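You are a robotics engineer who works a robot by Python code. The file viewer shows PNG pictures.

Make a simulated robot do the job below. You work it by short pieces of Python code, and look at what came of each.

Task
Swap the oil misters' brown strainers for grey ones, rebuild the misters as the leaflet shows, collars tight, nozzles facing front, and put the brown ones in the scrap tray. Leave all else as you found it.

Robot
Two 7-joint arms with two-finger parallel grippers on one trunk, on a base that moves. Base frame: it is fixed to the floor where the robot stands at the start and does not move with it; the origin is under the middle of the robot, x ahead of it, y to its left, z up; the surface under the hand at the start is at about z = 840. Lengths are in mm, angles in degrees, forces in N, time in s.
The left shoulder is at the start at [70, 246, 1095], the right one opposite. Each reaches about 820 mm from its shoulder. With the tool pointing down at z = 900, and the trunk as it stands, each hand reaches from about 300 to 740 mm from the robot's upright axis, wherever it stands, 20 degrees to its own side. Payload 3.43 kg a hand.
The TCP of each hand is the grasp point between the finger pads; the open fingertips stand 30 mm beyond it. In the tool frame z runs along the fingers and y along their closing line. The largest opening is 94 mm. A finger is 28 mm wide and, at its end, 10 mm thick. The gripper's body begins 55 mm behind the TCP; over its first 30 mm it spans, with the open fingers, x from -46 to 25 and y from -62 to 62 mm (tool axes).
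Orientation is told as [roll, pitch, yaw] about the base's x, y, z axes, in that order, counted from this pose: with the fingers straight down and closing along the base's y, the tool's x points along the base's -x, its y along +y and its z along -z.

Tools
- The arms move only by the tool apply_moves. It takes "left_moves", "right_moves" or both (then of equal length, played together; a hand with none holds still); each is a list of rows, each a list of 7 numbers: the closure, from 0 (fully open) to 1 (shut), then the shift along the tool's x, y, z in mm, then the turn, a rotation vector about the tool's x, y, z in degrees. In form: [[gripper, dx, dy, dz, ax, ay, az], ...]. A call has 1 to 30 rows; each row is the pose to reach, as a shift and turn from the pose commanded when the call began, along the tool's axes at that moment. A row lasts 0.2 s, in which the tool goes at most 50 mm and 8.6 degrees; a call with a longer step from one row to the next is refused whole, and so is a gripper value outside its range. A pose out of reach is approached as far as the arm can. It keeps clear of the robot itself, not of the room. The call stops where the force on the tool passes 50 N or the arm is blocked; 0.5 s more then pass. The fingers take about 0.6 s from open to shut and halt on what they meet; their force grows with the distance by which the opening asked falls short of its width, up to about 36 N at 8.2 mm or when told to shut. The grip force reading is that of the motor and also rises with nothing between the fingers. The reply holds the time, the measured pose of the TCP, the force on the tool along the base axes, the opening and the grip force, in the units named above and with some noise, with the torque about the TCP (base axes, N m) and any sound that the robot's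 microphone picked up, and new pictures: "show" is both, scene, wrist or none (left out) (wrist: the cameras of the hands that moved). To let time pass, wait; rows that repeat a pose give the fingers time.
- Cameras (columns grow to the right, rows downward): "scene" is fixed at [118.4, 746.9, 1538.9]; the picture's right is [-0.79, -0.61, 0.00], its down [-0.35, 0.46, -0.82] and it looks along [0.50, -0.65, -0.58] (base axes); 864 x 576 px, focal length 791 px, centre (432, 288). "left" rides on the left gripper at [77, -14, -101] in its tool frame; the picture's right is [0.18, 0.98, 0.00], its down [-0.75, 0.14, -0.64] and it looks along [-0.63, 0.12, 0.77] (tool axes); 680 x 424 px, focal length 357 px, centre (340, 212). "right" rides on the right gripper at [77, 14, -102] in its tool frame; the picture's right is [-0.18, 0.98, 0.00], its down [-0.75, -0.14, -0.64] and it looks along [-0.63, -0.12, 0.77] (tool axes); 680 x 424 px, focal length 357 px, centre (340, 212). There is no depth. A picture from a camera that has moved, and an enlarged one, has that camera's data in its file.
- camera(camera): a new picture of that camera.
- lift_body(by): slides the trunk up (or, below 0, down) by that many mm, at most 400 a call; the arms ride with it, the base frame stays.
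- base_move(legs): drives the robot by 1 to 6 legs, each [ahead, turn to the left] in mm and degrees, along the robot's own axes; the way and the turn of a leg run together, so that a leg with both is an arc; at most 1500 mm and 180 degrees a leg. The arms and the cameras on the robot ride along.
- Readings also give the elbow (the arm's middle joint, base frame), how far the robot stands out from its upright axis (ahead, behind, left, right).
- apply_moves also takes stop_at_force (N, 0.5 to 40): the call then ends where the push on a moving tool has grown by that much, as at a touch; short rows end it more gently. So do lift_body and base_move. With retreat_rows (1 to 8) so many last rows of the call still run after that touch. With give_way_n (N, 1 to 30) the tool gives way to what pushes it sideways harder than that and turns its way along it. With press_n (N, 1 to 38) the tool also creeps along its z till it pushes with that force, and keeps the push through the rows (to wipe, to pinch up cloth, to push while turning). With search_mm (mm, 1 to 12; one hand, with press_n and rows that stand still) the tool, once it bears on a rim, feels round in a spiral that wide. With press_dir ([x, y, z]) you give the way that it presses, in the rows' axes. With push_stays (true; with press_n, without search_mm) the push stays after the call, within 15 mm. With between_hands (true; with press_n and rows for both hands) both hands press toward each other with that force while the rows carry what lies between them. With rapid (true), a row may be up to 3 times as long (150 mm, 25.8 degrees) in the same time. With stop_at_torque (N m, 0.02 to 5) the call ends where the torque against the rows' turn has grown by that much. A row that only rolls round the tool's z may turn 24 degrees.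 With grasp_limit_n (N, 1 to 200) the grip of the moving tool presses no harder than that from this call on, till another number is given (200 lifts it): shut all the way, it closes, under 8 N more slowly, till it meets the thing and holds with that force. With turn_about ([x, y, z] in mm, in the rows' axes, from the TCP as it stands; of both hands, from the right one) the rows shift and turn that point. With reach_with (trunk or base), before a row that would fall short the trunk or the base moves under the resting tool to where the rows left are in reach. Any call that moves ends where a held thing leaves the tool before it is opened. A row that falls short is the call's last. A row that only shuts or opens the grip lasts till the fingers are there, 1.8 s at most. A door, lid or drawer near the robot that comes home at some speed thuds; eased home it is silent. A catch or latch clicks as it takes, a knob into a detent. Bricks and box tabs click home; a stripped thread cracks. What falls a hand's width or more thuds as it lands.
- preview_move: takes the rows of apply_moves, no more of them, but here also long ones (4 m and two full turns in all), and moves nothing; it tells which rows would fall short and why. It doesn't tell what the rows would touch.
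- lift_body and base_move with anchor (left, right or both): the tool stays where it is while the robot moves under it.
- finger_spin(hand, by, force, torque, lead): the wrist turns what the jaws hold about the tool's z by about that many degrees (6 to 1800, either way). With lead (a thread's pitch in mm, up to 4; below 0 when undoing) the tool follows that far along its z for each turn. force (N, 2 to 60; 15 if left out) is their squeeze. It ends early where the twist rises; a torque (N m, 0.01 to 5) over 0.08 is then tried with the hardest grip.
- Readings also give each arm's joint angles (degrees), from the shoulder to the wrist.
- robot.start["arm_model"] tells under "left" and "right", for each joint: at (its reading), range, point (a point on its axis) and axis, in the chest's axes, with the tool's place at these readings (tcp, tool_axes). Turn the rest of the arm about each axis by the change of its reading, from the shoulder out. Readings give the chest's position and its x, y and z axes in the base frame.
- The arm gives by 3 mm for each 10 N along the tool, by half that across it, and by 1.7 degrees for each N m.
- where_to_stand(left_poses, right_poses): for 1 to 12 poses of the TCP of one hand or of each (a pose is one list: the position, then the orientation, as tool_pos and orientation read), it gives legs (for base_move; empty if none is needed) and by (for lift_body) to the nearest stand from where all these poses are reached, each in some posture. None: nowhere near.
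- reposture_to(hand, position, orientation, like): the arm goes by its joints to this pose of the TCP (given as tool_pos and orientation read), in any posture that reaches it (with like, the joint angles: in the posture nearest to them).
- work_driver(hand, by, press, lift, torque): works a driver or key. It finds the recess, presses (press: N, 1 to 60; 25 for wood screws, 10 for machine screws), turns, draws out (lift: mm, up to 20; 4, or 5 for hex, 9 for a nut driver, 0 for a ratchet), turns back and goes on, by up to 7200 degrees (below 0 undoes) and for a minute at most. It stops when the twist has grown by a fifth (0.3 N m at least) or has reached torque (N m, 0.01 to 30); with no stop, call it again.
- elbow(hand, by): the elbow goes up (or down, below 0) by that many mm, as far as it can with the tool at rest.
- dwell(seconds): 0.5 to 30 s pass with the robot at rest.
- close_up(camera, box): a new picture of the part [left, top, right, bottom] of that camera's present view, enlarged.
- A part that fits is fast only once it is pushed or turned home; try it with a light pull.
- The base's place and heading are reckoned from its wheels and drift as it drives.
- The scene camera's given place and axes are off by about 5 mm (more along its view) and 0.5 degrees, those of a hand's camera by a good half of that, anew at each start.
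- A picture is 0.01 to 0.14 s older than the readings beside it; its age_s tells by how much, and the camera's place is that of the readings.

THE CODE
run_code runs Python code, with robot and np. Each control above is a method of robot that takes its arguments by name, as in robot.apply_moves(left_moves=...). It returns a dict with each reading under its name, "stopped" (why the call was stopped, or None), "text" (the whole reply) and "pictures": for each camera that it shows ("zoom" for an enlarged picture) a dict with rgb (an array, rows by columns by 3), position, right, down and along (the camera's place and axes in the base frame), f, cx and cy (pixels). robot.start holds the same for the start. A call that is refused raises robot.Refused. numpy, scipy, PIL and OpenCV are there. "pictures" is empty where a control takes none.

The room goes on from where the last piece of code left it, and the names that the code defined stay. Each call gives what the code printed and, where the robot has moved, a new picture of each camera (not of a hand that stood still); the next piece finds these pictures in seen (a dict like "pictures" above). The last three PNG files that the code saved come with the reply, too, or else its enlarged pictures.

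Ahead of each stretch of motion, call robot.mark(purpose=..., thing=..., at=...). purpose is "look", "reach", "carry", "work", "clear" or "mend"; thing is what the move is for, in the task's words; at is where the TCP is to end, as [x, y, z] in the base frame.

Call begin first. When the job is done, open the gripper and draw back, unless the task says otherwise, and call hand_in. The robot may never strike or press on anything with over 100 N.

Request:
begin()

```text
The code runs in /workdir/runs/start0.
time_s: 0.0
left_tool_pos: [514.1, 284.3, 1225.9]
left_orientation: [0.1, 0.1, 0.1]
left_force: [0.0, 0.1, 0.1]
left_ft_torque: [-0.01, -0.02, -0.01]
left_finger_gap: 94.1
left_finger_force: 0.0
left_joint angles: [161.4, 16.9, 16.3, 68.9, 19.4, -119.0, 48.8]
left_elbow: [184.5, 319.0, 1353.0]
right_tool_pos: [516.3, -163.5, 1151.8]
right_orientation: [0.0, 0.0, 0.0]
right_force: [0.2, 0.0, 0.0]
right_ft_torque: [0.04, 0.02, -0.02]
right_finger_gap: 93.7
right_finger_force: 0.1
right_joint angles: [160.8, 2.9, 16.6, 80.2, 22.1, -98.8, 46.2]
right_elbow: [193.4, -253.8, 1356.6]
trunk travel left (down, up): [-675.0, 165.0]
robot x, y, heading: [-5.8, 2.9, -0.1]
stands out: [576.0, 272.0, 388.0, 313.0]
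chest position: [0.2, 0.4, 1094.6]
chest axes: [[1.0, 0.0, -0.0001], [0.0, 1.0, 0.0], [0.0001, 0.0, 1.0]]
at 0 s; pictures: scene, right, left
```

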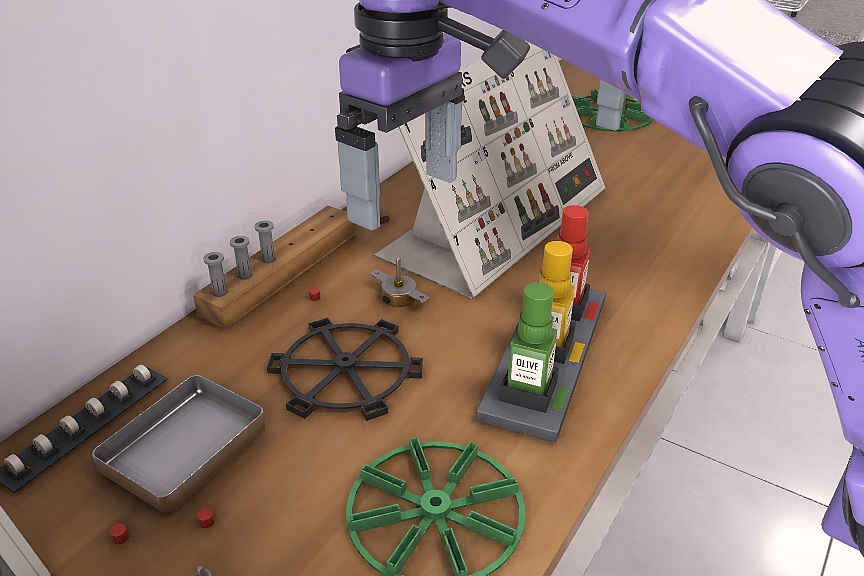

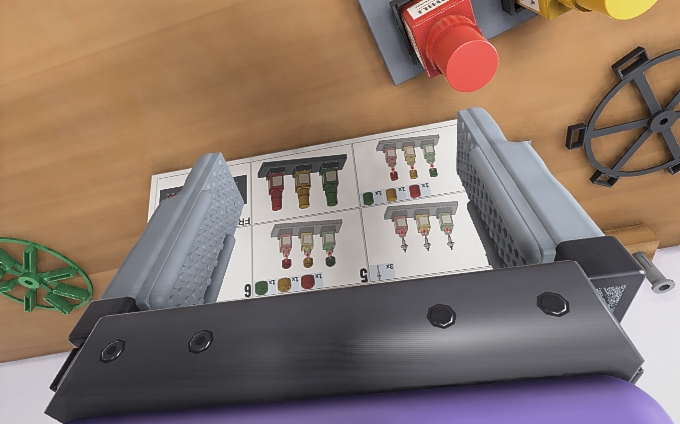

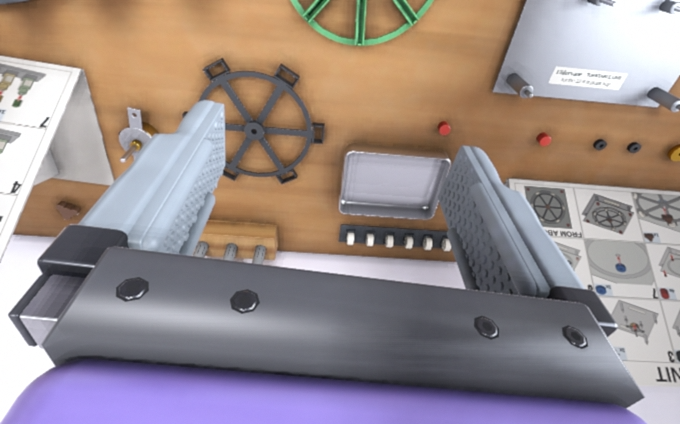

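```python
from PIL import Image
import json
print({k:(v if k not in('pictures','arm_model','text') else None) for k,v in robot.start.items()})
print(robot.start['arm_model'])
for k,p in robot.start['pictures'].items():
    print(k,{a:b for a,b in p.items() if a!='rgb'})
def zoom(cam,box,name):
    r=robot.close_up(camera=cam,box=box)
    p=r['pictures']['zoom']
    Image.fromarray(p['rgb']).save(name+'.png')
    return p
z1=zoom('scene',[395,40,615,300],'z1')
z2=zoom('scene',[460,190,640,450],'z2')
z3=zoom('right',[140,110,500,310],'z3')
print(z1['rgb'].shape)
```

```text
{'stopped': None, 'text': None, 'time_s': 0.0, 'left_tool_pos': [514.1, 284.3, 1225.9], 'left_orientation': [0.1, 0.1, 0.1], 'left_force': [0.0, 0.1, 0.1], 'left_ft_torque': [-0.01, -0.02, -0.01], 'left_finger_gap': 94.1, 'left_finger_force': 0.0, 'left_joint angles': [161.4, 16.9, 16.3, 68.9, 19.4, -119.0, 48.8], 'left_elbow': [184.5, 319.0, 1353.0], 'right_tool_pos': [516.3, -163.5, 1151.8], 'right_orientation': [0.0, 0.0, 0.0], 'right_force': [0.2, 0.0, 0.0], 'right_ft_torque': [0.04, 0.02, -0.02], 'right_finger_gap': 93.7, 'right_finger_force': 0.1, 'right_joint angles': [160.8, 2.9, 16.6, 80.2, 22.1, -98.8, 46.2], 'right_elbow': [193.4, -253.8, 1356.6], 'trunk travel left (down, up)': [-675.0, 165.0], 'robot x, y, heading': [-5.8, 2.9, -0.1], 'stands out': [576.0, 272.0, 388.0, 313.0], 'chest position': [0.2, 0.4, 1094.6], 'chest axes': [[1.0, 0.0, -0.0001], [0.0, 1.0, 0.0], [0.0001, 0.0, 1.0]], 'pictures': None, 'arm_model': None}
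{'left': {'at': [161.37, 16.88, 16.33, 68.9, 19.45, -119.0, 48.8], 'range': [[-66.0, 170.0], [-23.0, 147.0], [-147.0, 147.0], [2.0, 144.0], [-164.0, 164.0], [-164.0, 164.0], [-172.0, 172.0]], 'point': [[69.8, 177.0, 0.1], [69.8, 246.2, 0.1], [96.4, 271.4, 78.9], [186.1, 322.3, 255.9], [289.7, 317.5, 295.5], [513.3, 284.2, 321.1], [513.2, 284.2, 266.1]], 'axis': [[0.0, -1.0, 0.0], [-0.9476, 0.0, 0.3194], [-0.3056, -0.2902, -0.9068], [0.1774, 0.9184, -0.3537], [-0.9828, 0.1465, -0.1126], [-0.6513, -0.5706, 0.5002], [0.0006, -0.0007, 1.0]], 'slides': [False, False, False, False, False, False, False], 'tcp': [513.1, 284.3, 131.1], 'tool_axes': [[-1.0, 0.0001, 0.0006], [0.0001, 1.0, 0.0007], [-0.0006, 0.0007, -1.0]]}, 'right': {'at': [160.8, 2.94, 16.63, 80.16, 22.09, -98.77, 46.25], 'range': [[-66.0, 170.0], [-23.0, 147.0], [-147.0, 147.0], [2.0, 144.0], [-164.0, 164.0], [-164.0, 164.0], [-172.0, 172.0]], 'point': [[69.8, -177.1, 0.1], [69.8, -246.3, 0.1], [98.4, -250.8, 82.0], [191.9, -252.7, 264.2], [298.8, -226.5, 278.8], [515.5, -164.4, 248.0], [515.5, -164.4, 193.0]], 'axis': [[0.0, -1.0, 0.0], [0.9444, 0.0, -0.3288], [0.3284, -0.0513, 0.9432], [-0.2541, 0.9569, 0.1405], [0.9525, 0.2728, -0.1356], [0.6255, -0.599, -0.4999], [0.0003, -0.0001, -1.0]], 'slides': [False, False, False, False, False, False, False], 'tcp': [515.5, -164.4, 58.0], 'tool_axes': [[-1.0, 0.0002, -0.0003], [0.0002, 1.0, -0.0001], [0.0003, -0.0001, -1.0]]}}
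scene {'position': array([ 118.4,  746.9, 1538.9]), 'right': array([-0.7901, -0.613 ,  0.    ]), 'down': array([-0.3533,  0.4554, -0.8172]), 'along': array([ 0.5009, -0.6456, -0.5764]), 'f': 791.3, 'cx': 432.0, 'cy': 288.0, 'age_s': 0.02}
right {'position': array([ 436.9, -150.6, 1255. ]), 'right': array([ 1.840e-01,  9.829e-01, -2.000e-04]), 'down': array([ 0.7528, -0.1408,  0.643 ]), 'along': array([ 0.6319, -0.1184, -0.7659]), 'f': 356.8, 'cx': 340.0, 'cy': 212.0, 'age_s': 0.044}
left {'position': array([ 437. ,  270. , 1327.4]), 'right': array([-1.849e-01,  9.827e-01,  4.000e-04]), 'down': array([0.7552, 0.1418, 0.64  ]), 'along': array([ 0.6289,  0.1187, -0.7684]), 'f': 356.8, 'cx': 340.0, 'cy': 212.0, 'age_s': 0.018}
(576, 864, 3)
at 0 s; pictures: z1.png, z2.png, z3.png
```

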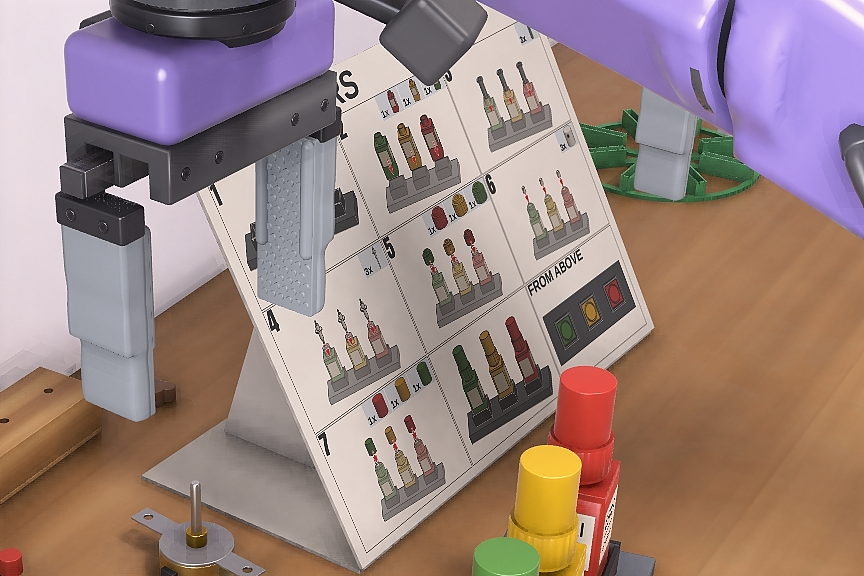

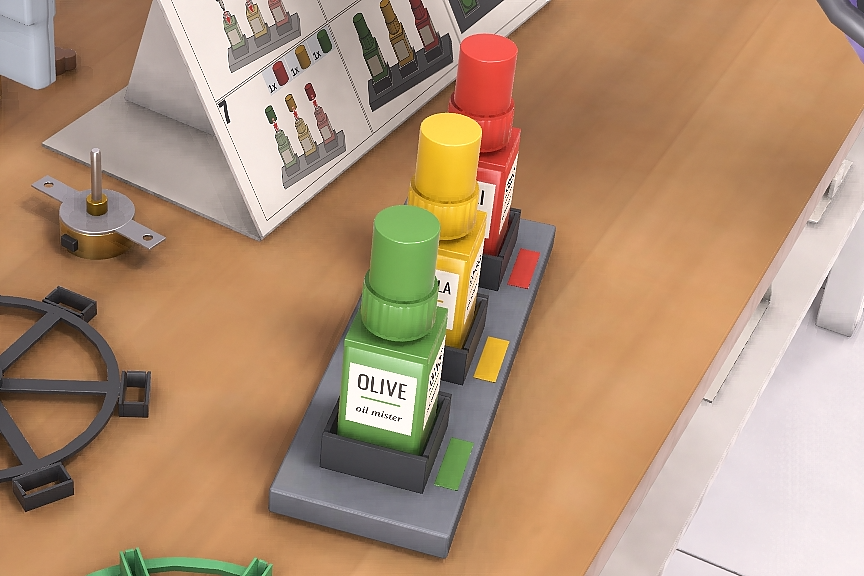

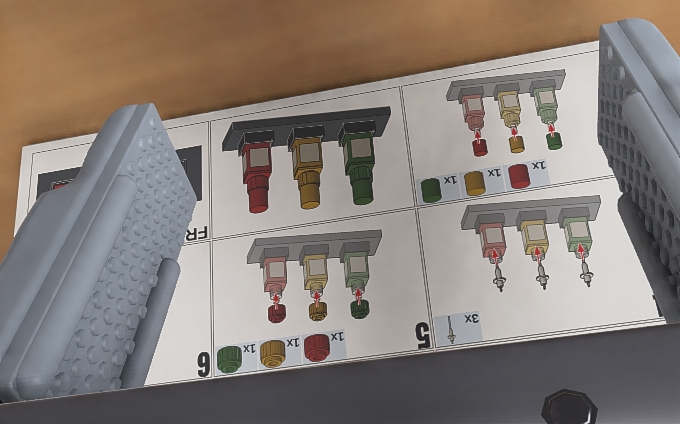

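```python
z1=zoom('scene',[470,45,614,141],'z1')
z2=zoom('scene',[480,110,624,206],'z2')
z3=zoom('scene',[415,135,559,231],'z3')
```

```text
at 0 s; pictures: z1.png, z2.png, z3.png
```

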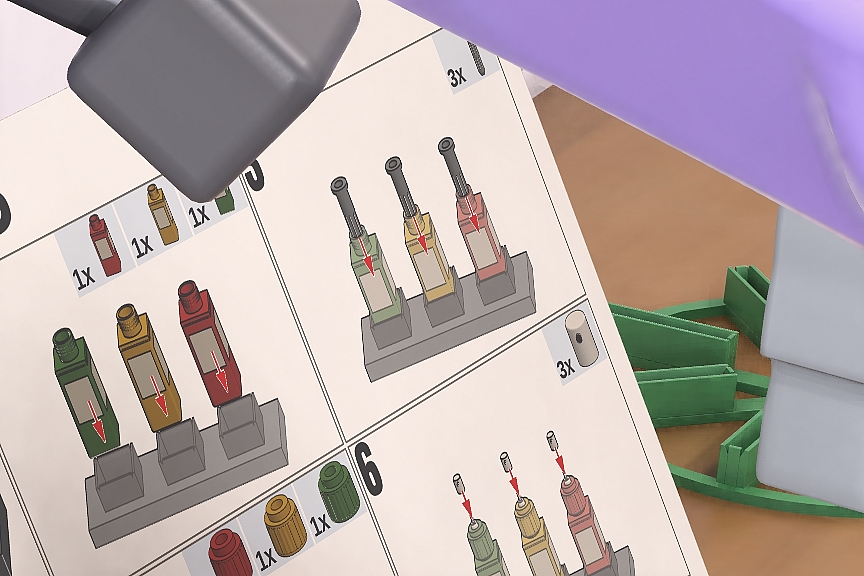

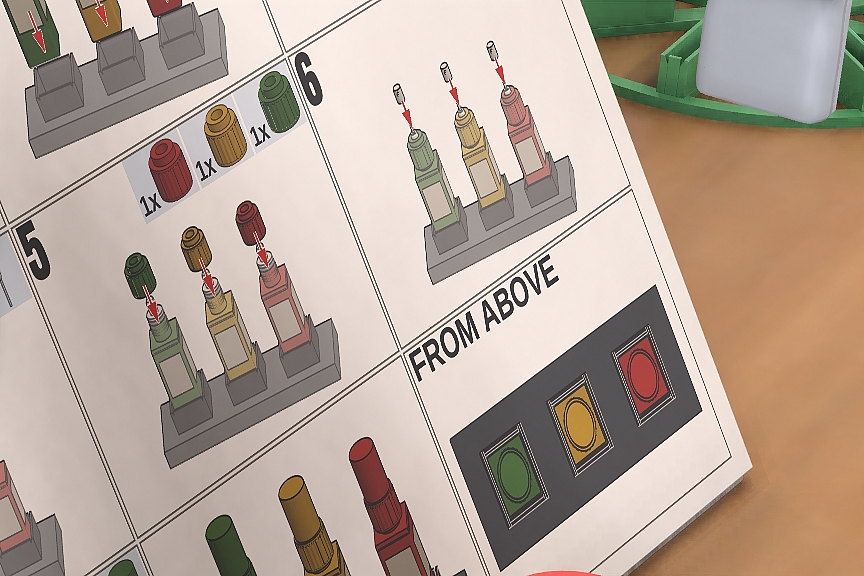

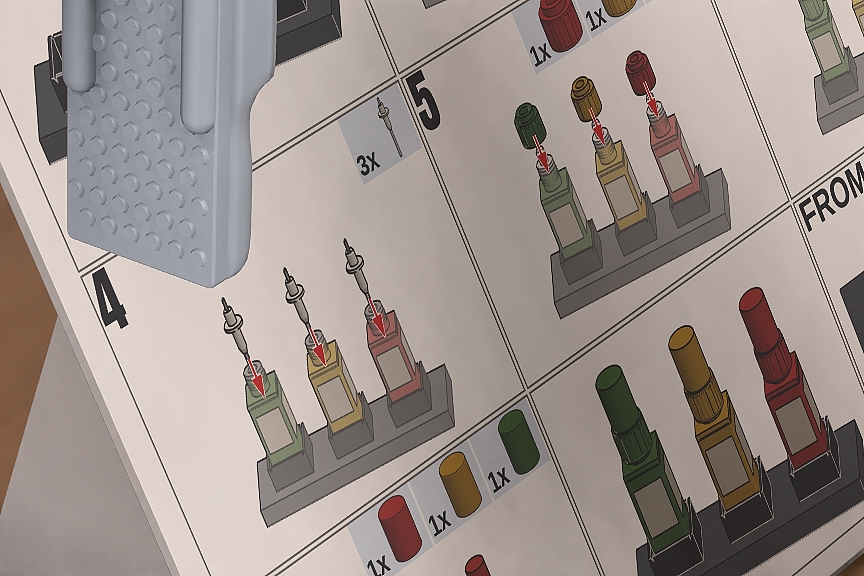

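```python
z1=zoom('scene',[450,195,594,291],'z1')
z2=zoom('scene',[180,195,370,335],'z2')
z3=zoom('scene',[530,150,620,210],'z3')
```

```text
at 0 s; pictures: z1.png, z2.png, z3.png
```

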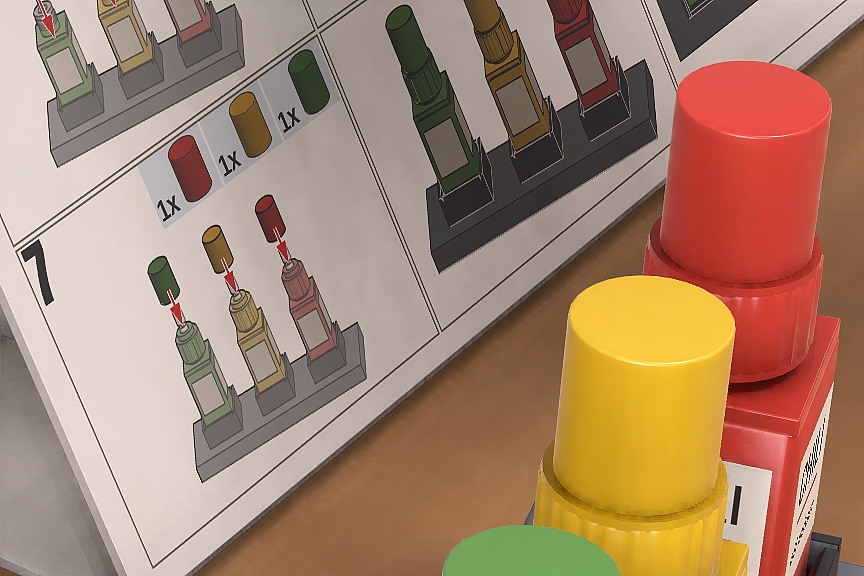

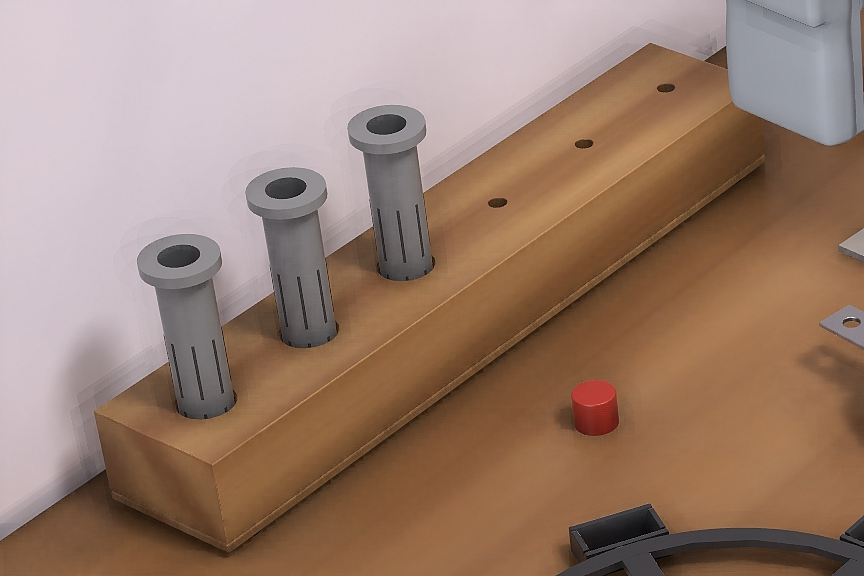

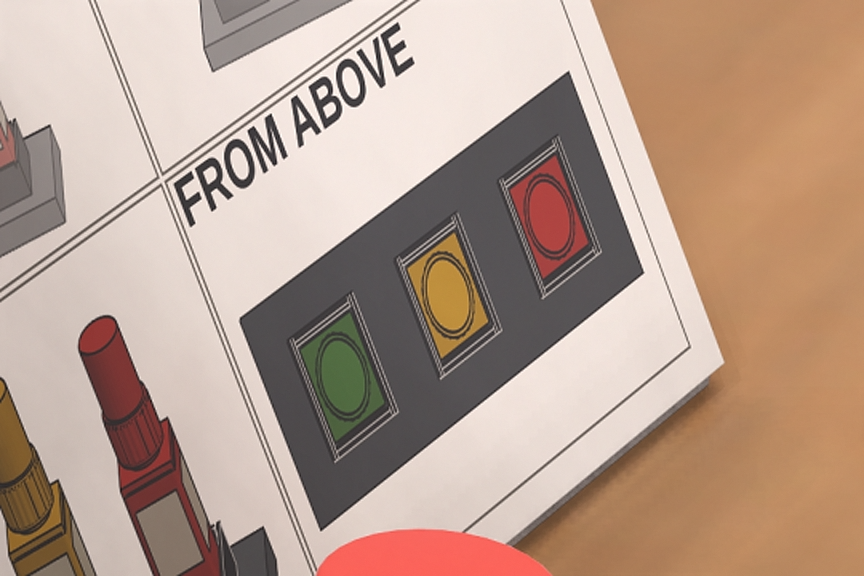

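```python
z1=zoom('right',[360,195,490,285],'z1')
z2=zoom('right',[245,210,375,300],'z2')
z3=zoom('right',[355,125,485,215],'z3')
for n in ['z1','z2','z3']:
    Image.open(n+'.png').rotate(180).resize((1020,636),Image.LANCZOS).save(n+'.png')
```

```text
at 0 s; pictures: z1.png, z2.png, z3.png
```

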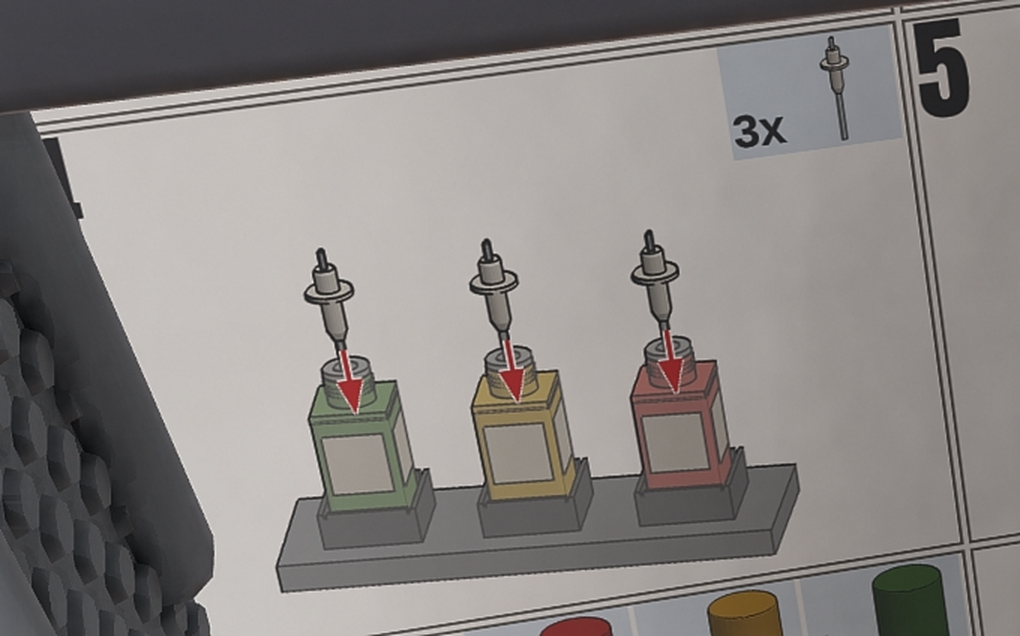

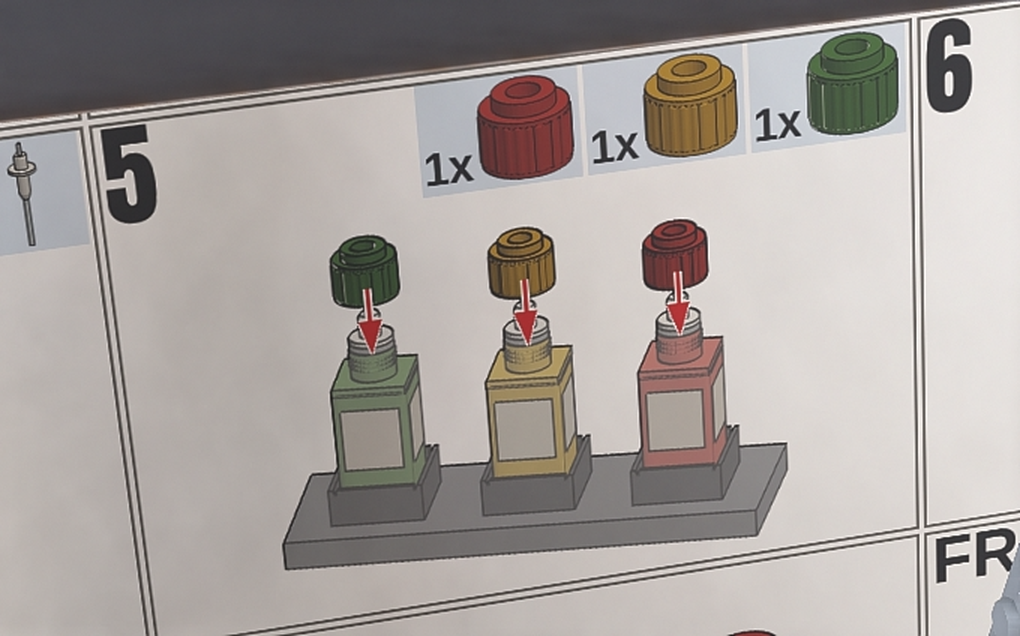

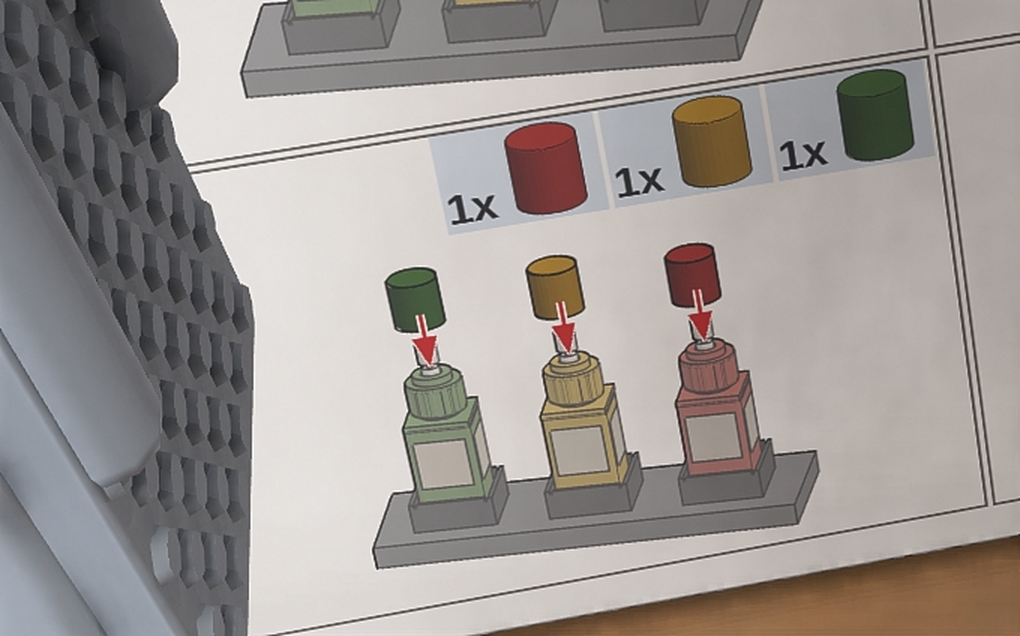

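```python
from scipy.spatial.transform import Rotation as Rot
import cv2
np.set_printoptions(precision=1,suppress=True)
def ray(p,u,v):
    d=np.array(p['along'])+np.array(p['right'])*(u-p['cx'])/p['f']+np.array(p['down'])*(v-p['cy'])/p['f']
    return np.array(p['position'],float),d/np.linalg.norm(d)
def onz(p,u,v,z):
    o,d=ray(p,u,v); return o+d*(z-o[2])/d[2]
def proj(p,X):
    d=np.array(X,float)-np.array(p['position'])
    zz=d@np.array(p['along'])
    return np.stack([p['cx']+p['f']*(d@np.array(p['right']))/zz,p['cy']+p['f']*(d@np.array(p['down']))/zz],-1)
def tri(*obs):
    A=np.zeros((3,3));b=np.zeros(3);rs=[]
    for p,u,v in obs:
        o,d=ray(p,u,v);M=np.eye(3)-np.outer(d,d);A+=M;b+=M@o;rs.append((o,M))
    X=np.linalg.solve(A,b)
    return X,[round(float(np.linalg.norm(M@(X-o))),1) for o,M in rs]
S0=robot.start['pictures']['scene'];R0=robot.start['pictures']['right'];L0=robot.start['pictures']['left']
print('red cap top',tri((S0,575.5,211.5),(R0,472,66)))
print('wheel hub',tri((S0,345,358),(R0,660,123),(L0,254,131)))
print('red button',tri((S0,205,514),(L0,445,128)))
print('red button2',tri((S0,119,529),(L0,545,140)))
print('strainer1',tri((S0,213.5,258),(L0,259,250)))
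for n,(u,v) in dict(rack_fl=(557,440),rack_bl=(476,421),rack_fr=(605,296),leafL=(472,297),leafR=(605,190),leafback=(374,254),blockFL=(224,329),blockBL=(195,317),blockFR=(354,236),tray1=(170,511),tray2=(97,472),tray3=(264,428),edge1=(552,575),edge2=(752,232),wall=(190,315),wall2=(0,442),brown=(385,222),redb=(314,298),pot=(398,300),gw=(435,510),bw=(345,364)).items():
    print(n,onz(S0,u,v,840))
z1=zoom('scene',[535,95,595,160],'z1')
z2=zoom('right',[370,0,680,130],'z2')
z3=zoom('left',[0,40,400,290],'z3')
```

```text
red cap top (array([ 524.6,  -82.7, 1023.7]), [0.4, 0.4])
wheel hub (array([695.1, 190. , 862.6]), [3.4, 1.9, 4.1])
red button (array([641.2, 461.8, 859.9]), [2.3, 2.3])
red button2 (array([606.5, 555.9, 948.9]), [13.3, 13.3])
strainer1 (array([869.6, 225.5, 953.2]), [21.9, 21.9])
rack_fl [412.1 122.7 840. ]
rack_bl [507.7 156.3 840. ]
rack_fr [ 506.4 -179.5  840. ]
leafL [663.7 -54.3 840. ]
leafR [ 665.4 -482.7  840. ]
leafback [859.5 -53.9 840. ]
blockFL [898.1 226.3 840. ]
blockBL [953.6 233.6 840. ]
blockFR [923.3 -75.6 840. ]
tray1 [692.7 474.6 840. ]
tray2 [805.3 491.4 840. ]
tray3 [706.  325.3 840. ]
edge1 [320.9 287.8 840. ]
edge2 [ 396.6 -500.7  840. ]
wall [963.3 235.  840. ]
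wall2 [939.  535.6 840. ]
brown [ 912.3 -143.1  840. ]
redb [850.1  93.6 840. ]
pot [746.9  20.  840. ]
gw [464.3 295.7 840. ]
bw [709.5 176.5 840. ]
at 0 s; pictures: z1.png, z2.png, z3.png
```

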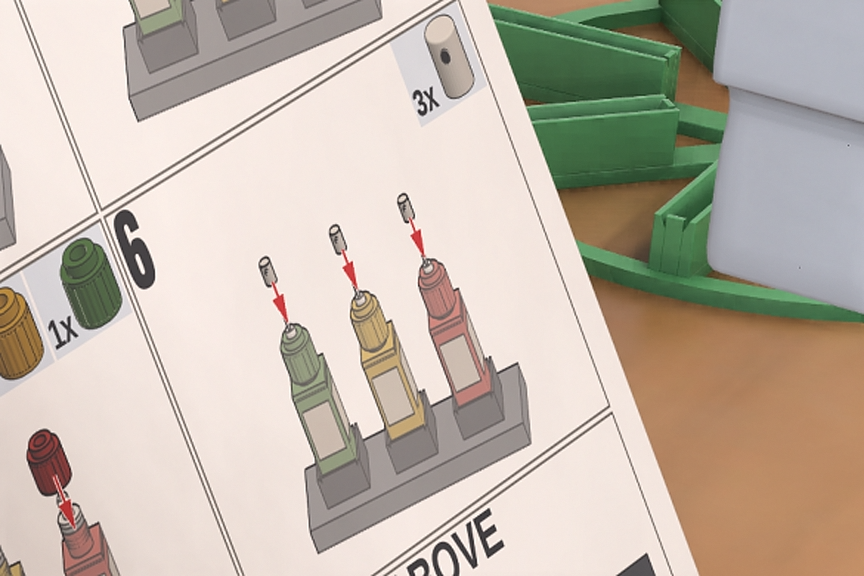

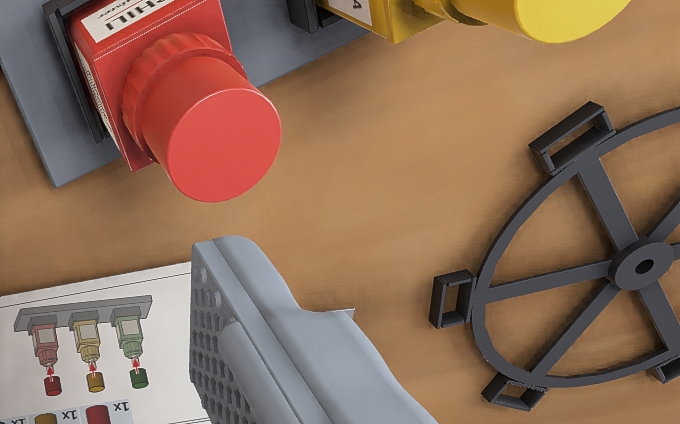

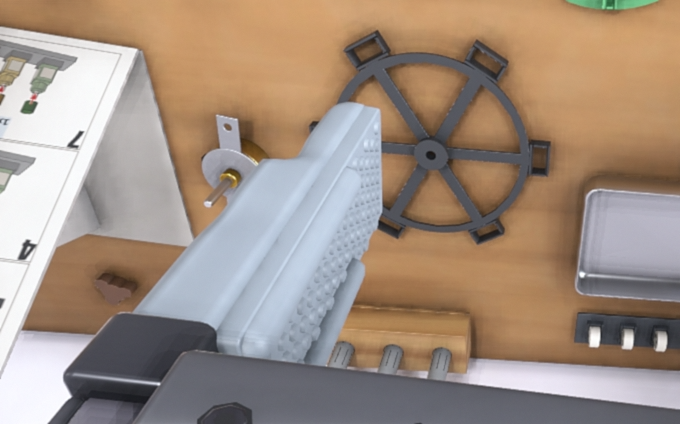

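```python
z1=zoom('scene',[540,200,864,576],'z1')
z2=zoom('left',[170,200,330,300],'z2')
z3=zoom('scene',[0,250,330,560],'z3')
for p in (z1,z2,z3): print({a:b for a,b in p.items() if a!='rgb'})
```

```text
{'position': array([ 118.4,  746.9, 1538.9]), 'right': array([-0.8, -0.6,  0. ]), 'down': array([-0.4,  0.5, -0.8]), 'along': array([ 0.5, -0.6, -0.6]), 'f': 1212.2, 'cx': 202.2, 'cy': 134.8, 'age_s': 0.02}
{'position': array([ 437. ,  270. , 1327.4]), 'right': array([-0.2,  1. ,  0. ]), 'down': array([0.8, 0.1, 0.6]), 'along': array([ 0.6,  0.1, -0.8]), 'f': 1512.7, 'cx': 721.6, 'cy': 50.9, 'age_s': 0.018}
{'position': array([ 118.4,  746.9, 1538.9]), 'right': array([-0.8, -0.6,  0. ]), 'down': array([-0.4,  0.5, -0.8]), 'along': array([ 0.5, -0.6, -0.6]), 'f': 1470.2, 'cx': 802.7, 'cy': 70.6, 'age_s': 0.02}
at 0 s; pictures: z1.png, z2.png, z3.png
```

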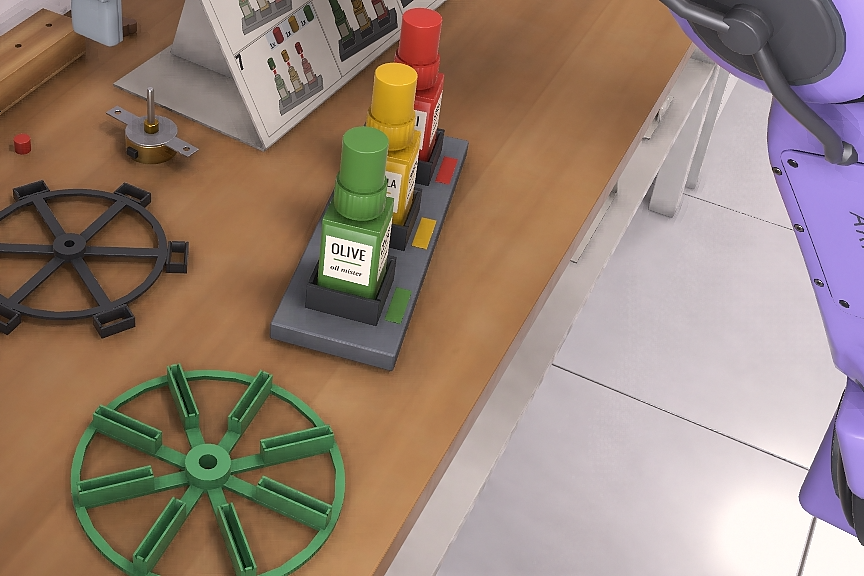

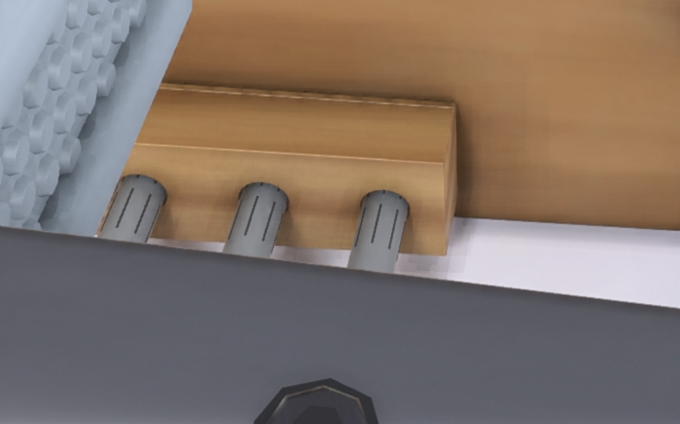

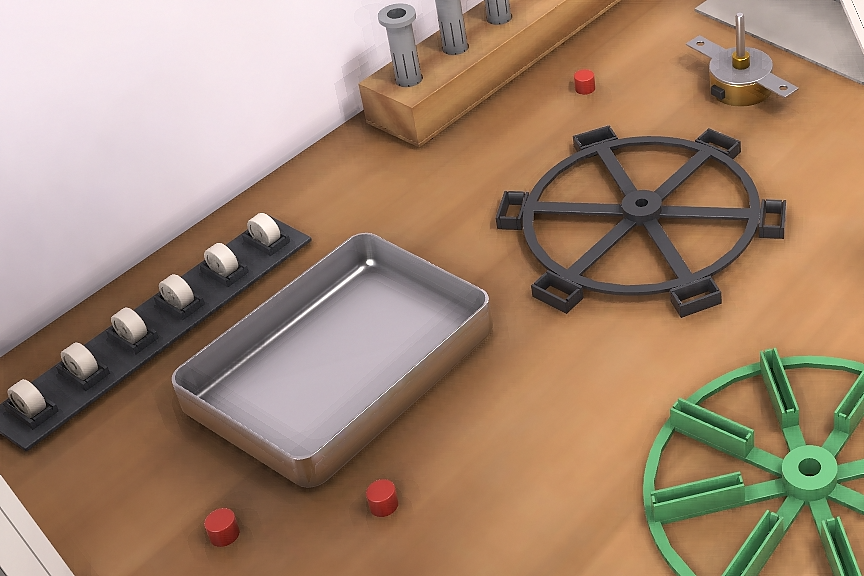

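```python
zl=z2; zs3=z3
zs=zoom('scene',[180,195,370,335],'z1')
print('block top FL',tri((zs,214,463),(zl,443,162)))
print('block bot FL',tri((zs,228,551),(zl,457,102)))
print('block top BL',tri((zs,95,412),(zl,446,254)))
for n,a,b in [('h1',(206,403),(384,207)),('h2',(309,333),(263,199)),('h3',(406,266),(140,192))]:
    print(n,tri((zs,*a),(zl,*b)))
zr=zoom('right',[340,0,680,212],'z2')
zs2=zoom('scene',[460,195,640,450],'z3')
print({a:b for a,b in zr.items() if a!='rgb'})
print({a:b for a,b in zs2.items() if a!='rgb'})
```

```text
block top FL (array([870.9, 239.3, 895.6]), [2.8, 2.8])
block bot FL (array([871.2, 240.1, 859.2]), [2.8, 2.8])
block top BL (array([926.8, 244. , 893.9]), [3.1, 3.1])
h1 (array([902.4, 217.1, 893.8]), [2.5, 2.5])
h2 (array([905. , 168.8, 895.5]), [2.5, 2.5])
h3 (array([907.5, 120.8, 897.8]), [2.4, 2.4])
{'position': array([ 436.9, -150.6, 1255. ]), 'right': array([ 0.2,  1. , -0. ]), 'down': array([ 0.8, -0.1,  0.6]), 'along': array([ 0.6, -0.1, -0.8]), 'f': 713.5, 'cx': 0.0, 'cy': 424.0, 'age_s': 0.044}
{'position': array([ 118.4,  746.9, 1538.9]), 'right': array([-0.8, -0.6,  0. ]), 'down': array([-0.4,  0.5, -0.8]), 'along': array([ 0.5, -0.6, -0.6]), 'f': 1787.3, 'cx': 165.5, 'cy': 210.1, 'age_s': 0.02}
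at 0 s; pictures: z1.png, z2.png, z3.png
```

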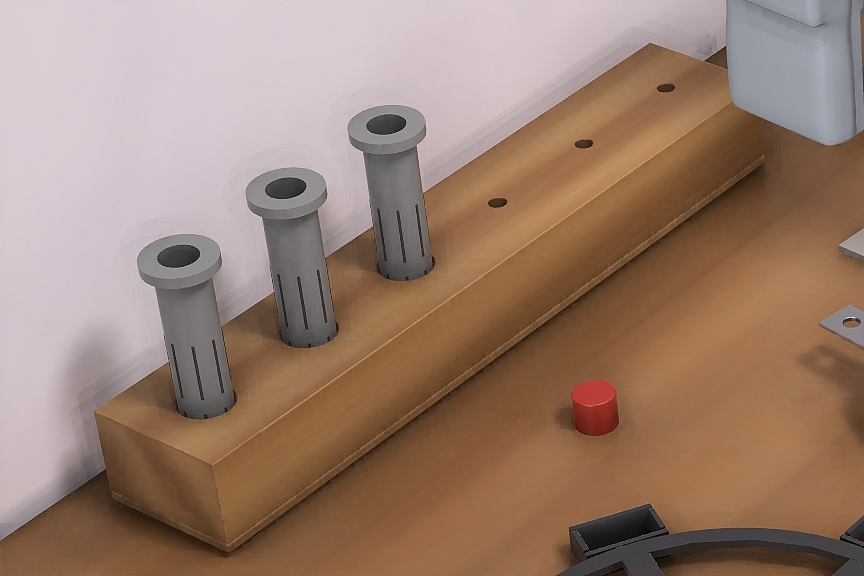

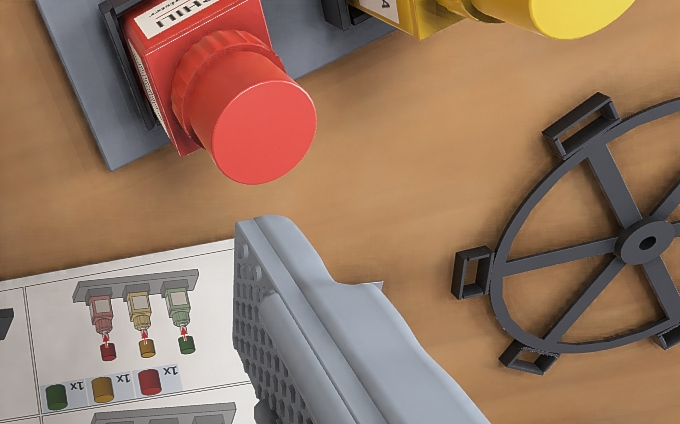

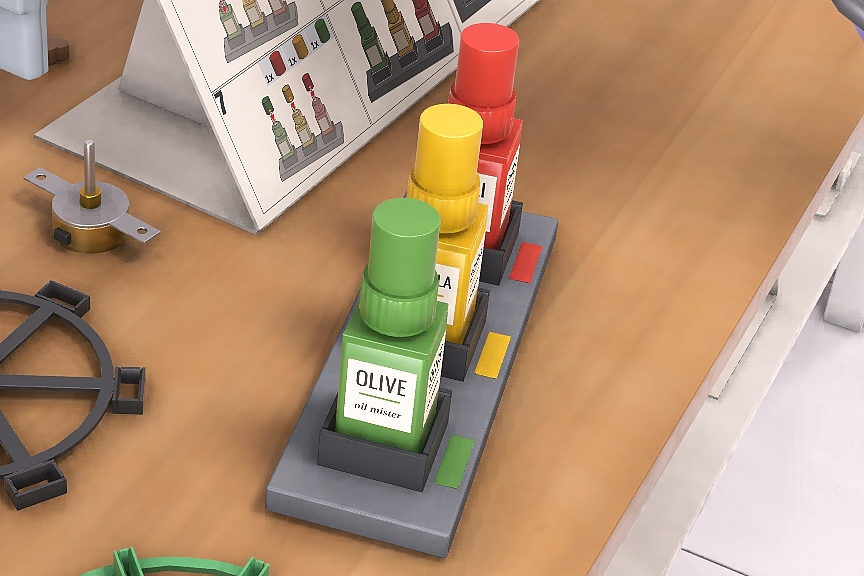

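```python
print('red top',tri((zs2,489.5,42),(zr,264,132)))
print('leaflet corner',tri((zs2,257,234),(zr,383,282),(L0,82,68)))
print('leaflet corner sr',tri((zs2,257,234),(zr,383,282)))
print('hub',tri((zs3,641,202),(zr,648,242)))
for z in (1024,1020):
  for n,uv in dict(g=(405.5,220),y=(450.5,122),r=(489.5,42)).items(): print(n,onz(zs2,*uv,z))
def zon(p,u,v,xy):
    # point of ray nearest the vertical line through xy
    o,d=ray(p,u,v); t=((np.array(xy)-o[:2])@d[:2])/(d[:2]@d[:2]); return o+t*d
g=onz(zs2,405.5,220,1024)
print('cap dia',np.linalg.norm(onz(zs2,372,220,1024)-onz(zs2,439,220,1024)))
toward=(S0['position'][:2]-g[:2]);toward/=np.linalg.norm(toward)
print('cap bottom',zon(zs2,401,298,g[:2]+toward*16.5))
print('collar top',zon(zs2,401,306,g[:2]+toward*19.5))
print('collar bot',zon(zs2,399,338,g[:2]+toward*19.5))
print('collar dia',np.linalg.norm(zon(zs2,362,290,g[:2])-zon(zs2,439,293,g[:2])))
for n,uv in dict(rackFL=(448,541),rackBL=(266,489),rackFR=(558,219)).items(): print(n,onz(zs2,*uv,868))
for n,uv in dict(rackFLb=(447,558),rackBLb=(266,510)).items(): print(n,onz(zs2,*uv,853))
for n,uv in dict(shFL=(429,356),shBL=(342,336),shFR=(448,305)).items(): print(n,onz(zs2,*uv,950))
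print('rack BR',onz(zr,109,171,868))
for n,(uv,xy) in dict(s1=((179,256),(902.4,217)),s2=((286,188),(905,169)),s3=((386,125),(907.5,121))).items(): print(n,zon(zs,*uv,xy))
print('flange dia',np.linalg.norm(zon(zs,137,258,(902.4,217))-zon(zs,221,255,(902.4,217))))
print('hole dia',np.linalg.norm(zon(zs,158,257,(902.4,217))-zon(zs,200,255,(902.4,217))))
print('tube dia',np.linalg.norm(zon(zs,162,320,(902.4,217))-zon(zs,219,314,(902.4,217))))
print('park hole dia',np.linalg.norm(onz(zs,488,203,895)-onz(zs,508,202,895)),onz(zs,498,203,895),onz(zs,584,144,895),onz(zs,666,88,895))
for n,uv in dict(edge1=(552,575),edge2=(752,232),wall=(190,315),wall2=(0,442),leafL=(472,297),leafR=(605,190)).items(): print(n,onz(S0,*uv,853))
for n,uv in dict(a=(303,462),b=(172,377),c=(367,233),d=(490,295)).items(): print('tray',n,onz(zs3,*uv,883))
for tilt in (30,40,50):
    print(tilt,robot.where_to_stand(left_poses=[[907-25*np.sin(np.radians(tilt)),121,975,0,-tilt,0],[907-25*np.sin(np.radians(tilt)),121,1030,0,-tilt,0]])['text'])
```

```text
red top (array([ 524.8,  -82.1, 1021.2]), [1.1, 1.1])
leaflet corner (array([630.9,   9.8, 909.7]), [19.5, 25.5, 8.5])
leaflet corner sr (array([636.7,  12.1, 906.9]), [22.2, 22.2])
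hub (array([693.3, 190. , 865.2]), [1.7, 1.7])
g [ 466.6  104.  1024. ]
y [ 495.2   11.4 1024. ]
r [ 521.3  -77.2 1024. ]
g [ 469.3   99.  1020. ]
y [ 498.1    5.7 1020. ]
r [ 524.4  -83.6 1020. ]
cap dia 33.226522355407106
cap bottom [457.5 117.8 987.9]
collar top [455.7 120.2 985.2]
collar bot [455.2 120.  964.6]
collar dia 38.99564509935947
rackFL [404.8 140.1 868. ]
rackBL [500.9 166.5 868. ]
rackFR [ 494.8 -152.2  868. ]
rackFLb [405.4 137.4 853. ]
rackBLb [500.2 166.6 853. ]
shFL [444. 107. 950.]
shBL [488.1 120.8 950. ]
shFR [457.9  64.4 950. ]
rack BR [ 589.9 -118.8  868. ]
s1 [903.  217.9 955.8]
s2 [905.5 169.7 957.5]
s3 [908.2 121.9 958.8]
flange dia 26.751297447697706
hole dia 13.377010734476057
tube dia 18.458801604092447
park hole dia 7.378411336450339 [919.6  66.4 895. ] [924.6  16.4 895. ] [929.4 -33.9 895. ]
edge1 [317.2 296.3 853. ]
edge2 [ 391.4 -477.5  853. ]
wall [947.5 244.5 853. ]
wall2 [923.7 539.6 853. ]
leafL [653.5 -39.4 853. ]
leafR [ 655.2 -459.8  853. ]
tray a [676.3 485.8 883. ]
tray b [791.4 494.2 883. ]
tray c [803.2 340.  883. ]
tray d [693.7 329.9 883. ]
30 legs: [[0.0, -26.6], [335.4, 0.0], [0.0, 26.6]]
by: 0.0
40 legs: [[0.0, -33.7], [270.4, 0.0], [0.0, 33.7]]
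by: 0.0
50 legs: [[0.0, -33.7], [270.4, 0.0], [0.0, 33.7]]
by: 0.0
at 0 s; pictures: scene
```

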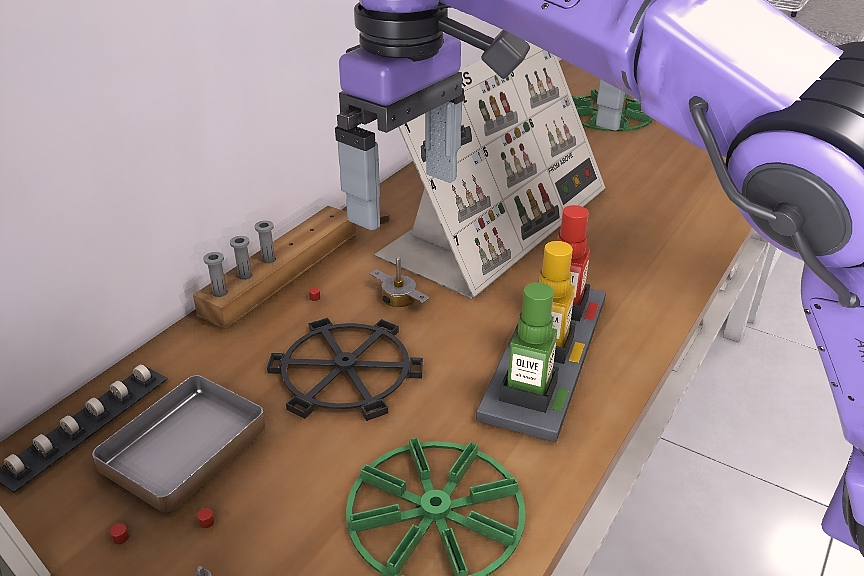

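```python
AM=robot.start['arm_model']
def fk(hand,q,full=False):
    m=AM[hand];Rm=np.eye(3);t=np.zeros(3);pts=[];axs=[]
    for i in range(7):
        a=np.array(m['axis'][i]);a=a/np.linalg.norm(a);p=np.array(m['point'][i])
        pts.append(Rm@p+t);axs.append(Rm@a)
        Ri=Rot.from_rotvec(a*np.radians(q[i]-m['at'][i])).as_matrix()
        t=Rm@(p-Ri@p)+t;Rm=Rm@Ri
    P=Rm@np.array(m['tcp'])+t;Rt=Rm@np.array(m['tool_axes']).T
    return (P,Rt,np.array(pts),np.array(axs)) if full else (P,Rt)
RT0=np.diag([-1.,1,-1])
def ori2R(o): return Rot.from_euler('xyz',o,degrees=True).as_matrix()@RT0
def R2ori(Rm): return Rot.from_matrix(Rm@RT0).as_euler('xyz',degrees=True)
def ik(hand,P,Rt,q0,it=150):
    q=np.array(q0,float);lim=np.array(AM[hand]['range'])
    for k in range(it):
        p,r,pts,axs=fk(hand,q,True)
        e=np.r_[P-p,200*Rot.from_matrix(Rt@r.T).as_rotvec()]
        if np.linalg.norm(e)<0.05:break
        J=np.vstack([np.cross(axs,p-pts).T,200*axs.T])
        n=np.linalg.norm(e); 
        if n>40:e=e*40/n
        free=np.ones(7,bool)
        for _ in range(3):
            Jf=J*free
            dq=np.degrees(Jf.T@np.linalg.solve(Jf@Jf.T+100*np.eye(6),e))
            bad=((q+dq<lim[:,0]+2)&(dq<0))|((q+dq>lim[:,1]-2)&(dq>0))
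            if not bad.any():break
            free&=~bad
        q=np.clip(q+dq,lim[:,0]+2,lim[:,1]-2)
    p,r=fk(hand,q)
    return q,np.linalg.norm(P-p),np.degrees(np.linalg.norm(Rot.from_matrix(Rt@r.T).as_rotvec()))
for h in('left','right'):
    P,Rt,pts,axs=fk(h,AM[h]['at'],True);print(np.linalg.norm(pts[3]-pts[1]),np.linalg.norm(pts[5]-pts[3]),np.linalg.norm(P-pts[5]))
for tilt in (25,35,45,55):
  for bx in (100,130,160,190):
    out=[]
    for z in (958,1000):
        Rt=ori2R([0,-tilt,0]);P=np.array([908,122,z])-20*Rt[:,2]
        q,e,a=ik('left',P-np.array([bx,0,1094.6]),Rt,AM['left']['at'])
        out.append((round(e,1),round(q[3])))
    print(tilt,bx,out)
def rows_to(hand,P,Rt,cur,g=0):
    p0=np.array(cur[hand+'_tool_pos']);R0_=ori2R(cur[hand+'_orientation'])
    return [g,*(R0_.T@(P-p0)),*np.degrees(Rot.from_matrix(R0_.T@Rt).as_rotvec())]
for x in (700,740,760,780,800):
    Rt=ori2R([0,-40,0])
    print(x,robot.preview_move(left_moves=[rows_to('left',np.array([x,122,990]),Rt,robot.start)])['text'])
```

```text
291.1194600159873 335.801265631921 190.00013157890183
291.02951740330394 335.82181287105226 190.0
25 100 [(np.float64(23.1), 24), (np.float64(26.1), 26)]
25 130 [(np.float64(7.3), 18), (np.float64(8.9), 24)]
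25 160 [(np.float64(0.0), 42), (np.float64(0.0), 38)]
25 190 [(np.float64(0.0), 58), (np.float64(0.0), 55)]
35 100 [(np.float64(3.4), 14), (np.float64(9.1), 20)]
35 130 [(np.float64(0.0), 44), (np.float64(0.0), 41)]
35 160 [(np.float64(0.0), 59), (np.float64(0.0), 57)]
35 190 [(np.float64(0.0), 71), (np.float64(0.0), 69)]
45 100 [(np.float64(0.0), 43), (np.float64(0.0), 41)]
45 130 [(np.float64(0.0), 59), (np.float64(0.0), 58)]
45 160 [(np.float64(0.0), 71), (np.float64(0.0), 70)]
45 190 [(np.float64(0.0), 81), (np.float64(0.0), 80)]
55 100 [(np.float64(0.0), 56), (np.float64(0.0), 56)]
55 130 [(np.float64(0.0), 68), (np.float64(0.0), 68)]
55 160 [(np.float64(0.0), 79), (np.float64(0.0), 78)]
55 190 [(np.float64(0.0), 88), (np.float64(0.0), 87)]
700 every row is in reach
740 every row is in reach
760 every row is in reach
780 every row is in reach
800 every row is in reach
at 0 s; pictures: scene
```

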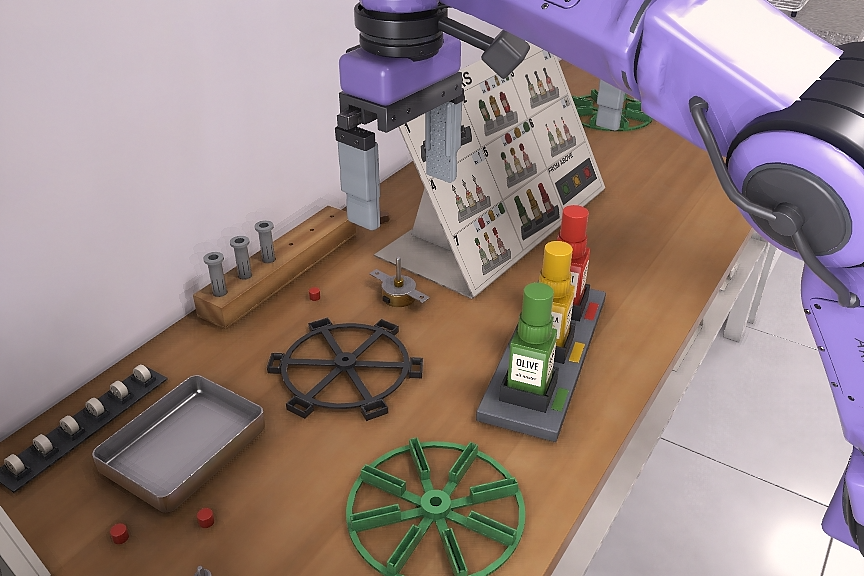

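```python
for uv in [(660,440),(575,570),(700,360),(735,340),(748,335),(800,400),(820,560),(780,260)]:
    print(uv,onz(S0,*uv,0))
for X in [(0,0,0),(272,0,0),(400,0,0),(400,270,0),(400,-270,0),(272,0,250),(400,0,250),(400,270,250),(400,-270,250),(100,0,850),(70,246,1095)]:
    print(X,proj(S0,X))
z1=zoom('scene',[640,200,864,400],'z1')
print(robot.where_to_stand(left_poses=[[890,121,975,0,-45,0]])['text'])
print(robot.where_to_stand(left_poses=[[890,121,975,0,-45,0],[467,104,1020,0,0,-30]])['text'])
```

```text
(660, 440) [ 549.4 -794.9    0. ]
(575, 570) [ 530.3 -306.8    0. ]
(700, 360) [  594.1 -1172.8     0. ]
(735, 340) [  546.2 -1330.      0. ]
(748, 335) [  523.2 -1379.1     0. ]
(800, 400) [  304.  -1179.3     0. ]
(820, 560) [ 104.1 -670.5   -0. ]
(780, 260) [  584.8 -1870.9     0. ]
(0, 0, 0) [765.1 867.5]
(272, 0, 0) [616.1 760.3]
(400, 0, 0) [555.3 716.6]
(400, 270, 0) [473.4 845.3]
(400, -270, 0) [620.3 614.5]
(272, 0, 250) [636.5 688.4]
(400, 0, 250) [568.3 643.4]
(400, 270, 250) [478.4 777.1]
(400, -270, 250) [637.9 540.1]
(100, 0, 850) [861.6 496.6]
(70, 246, 1095) [924.3 504.4]
legs: [[0.0, -33.7], [270.4, 0.0], [0.0, 33.7]]
by: 0.0
legs: [[0.0, -26.6], [167.7, 0.0], [0.0, 11.6]]
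by: -100.0
at 0 s; pictures: scene, z1.png
```

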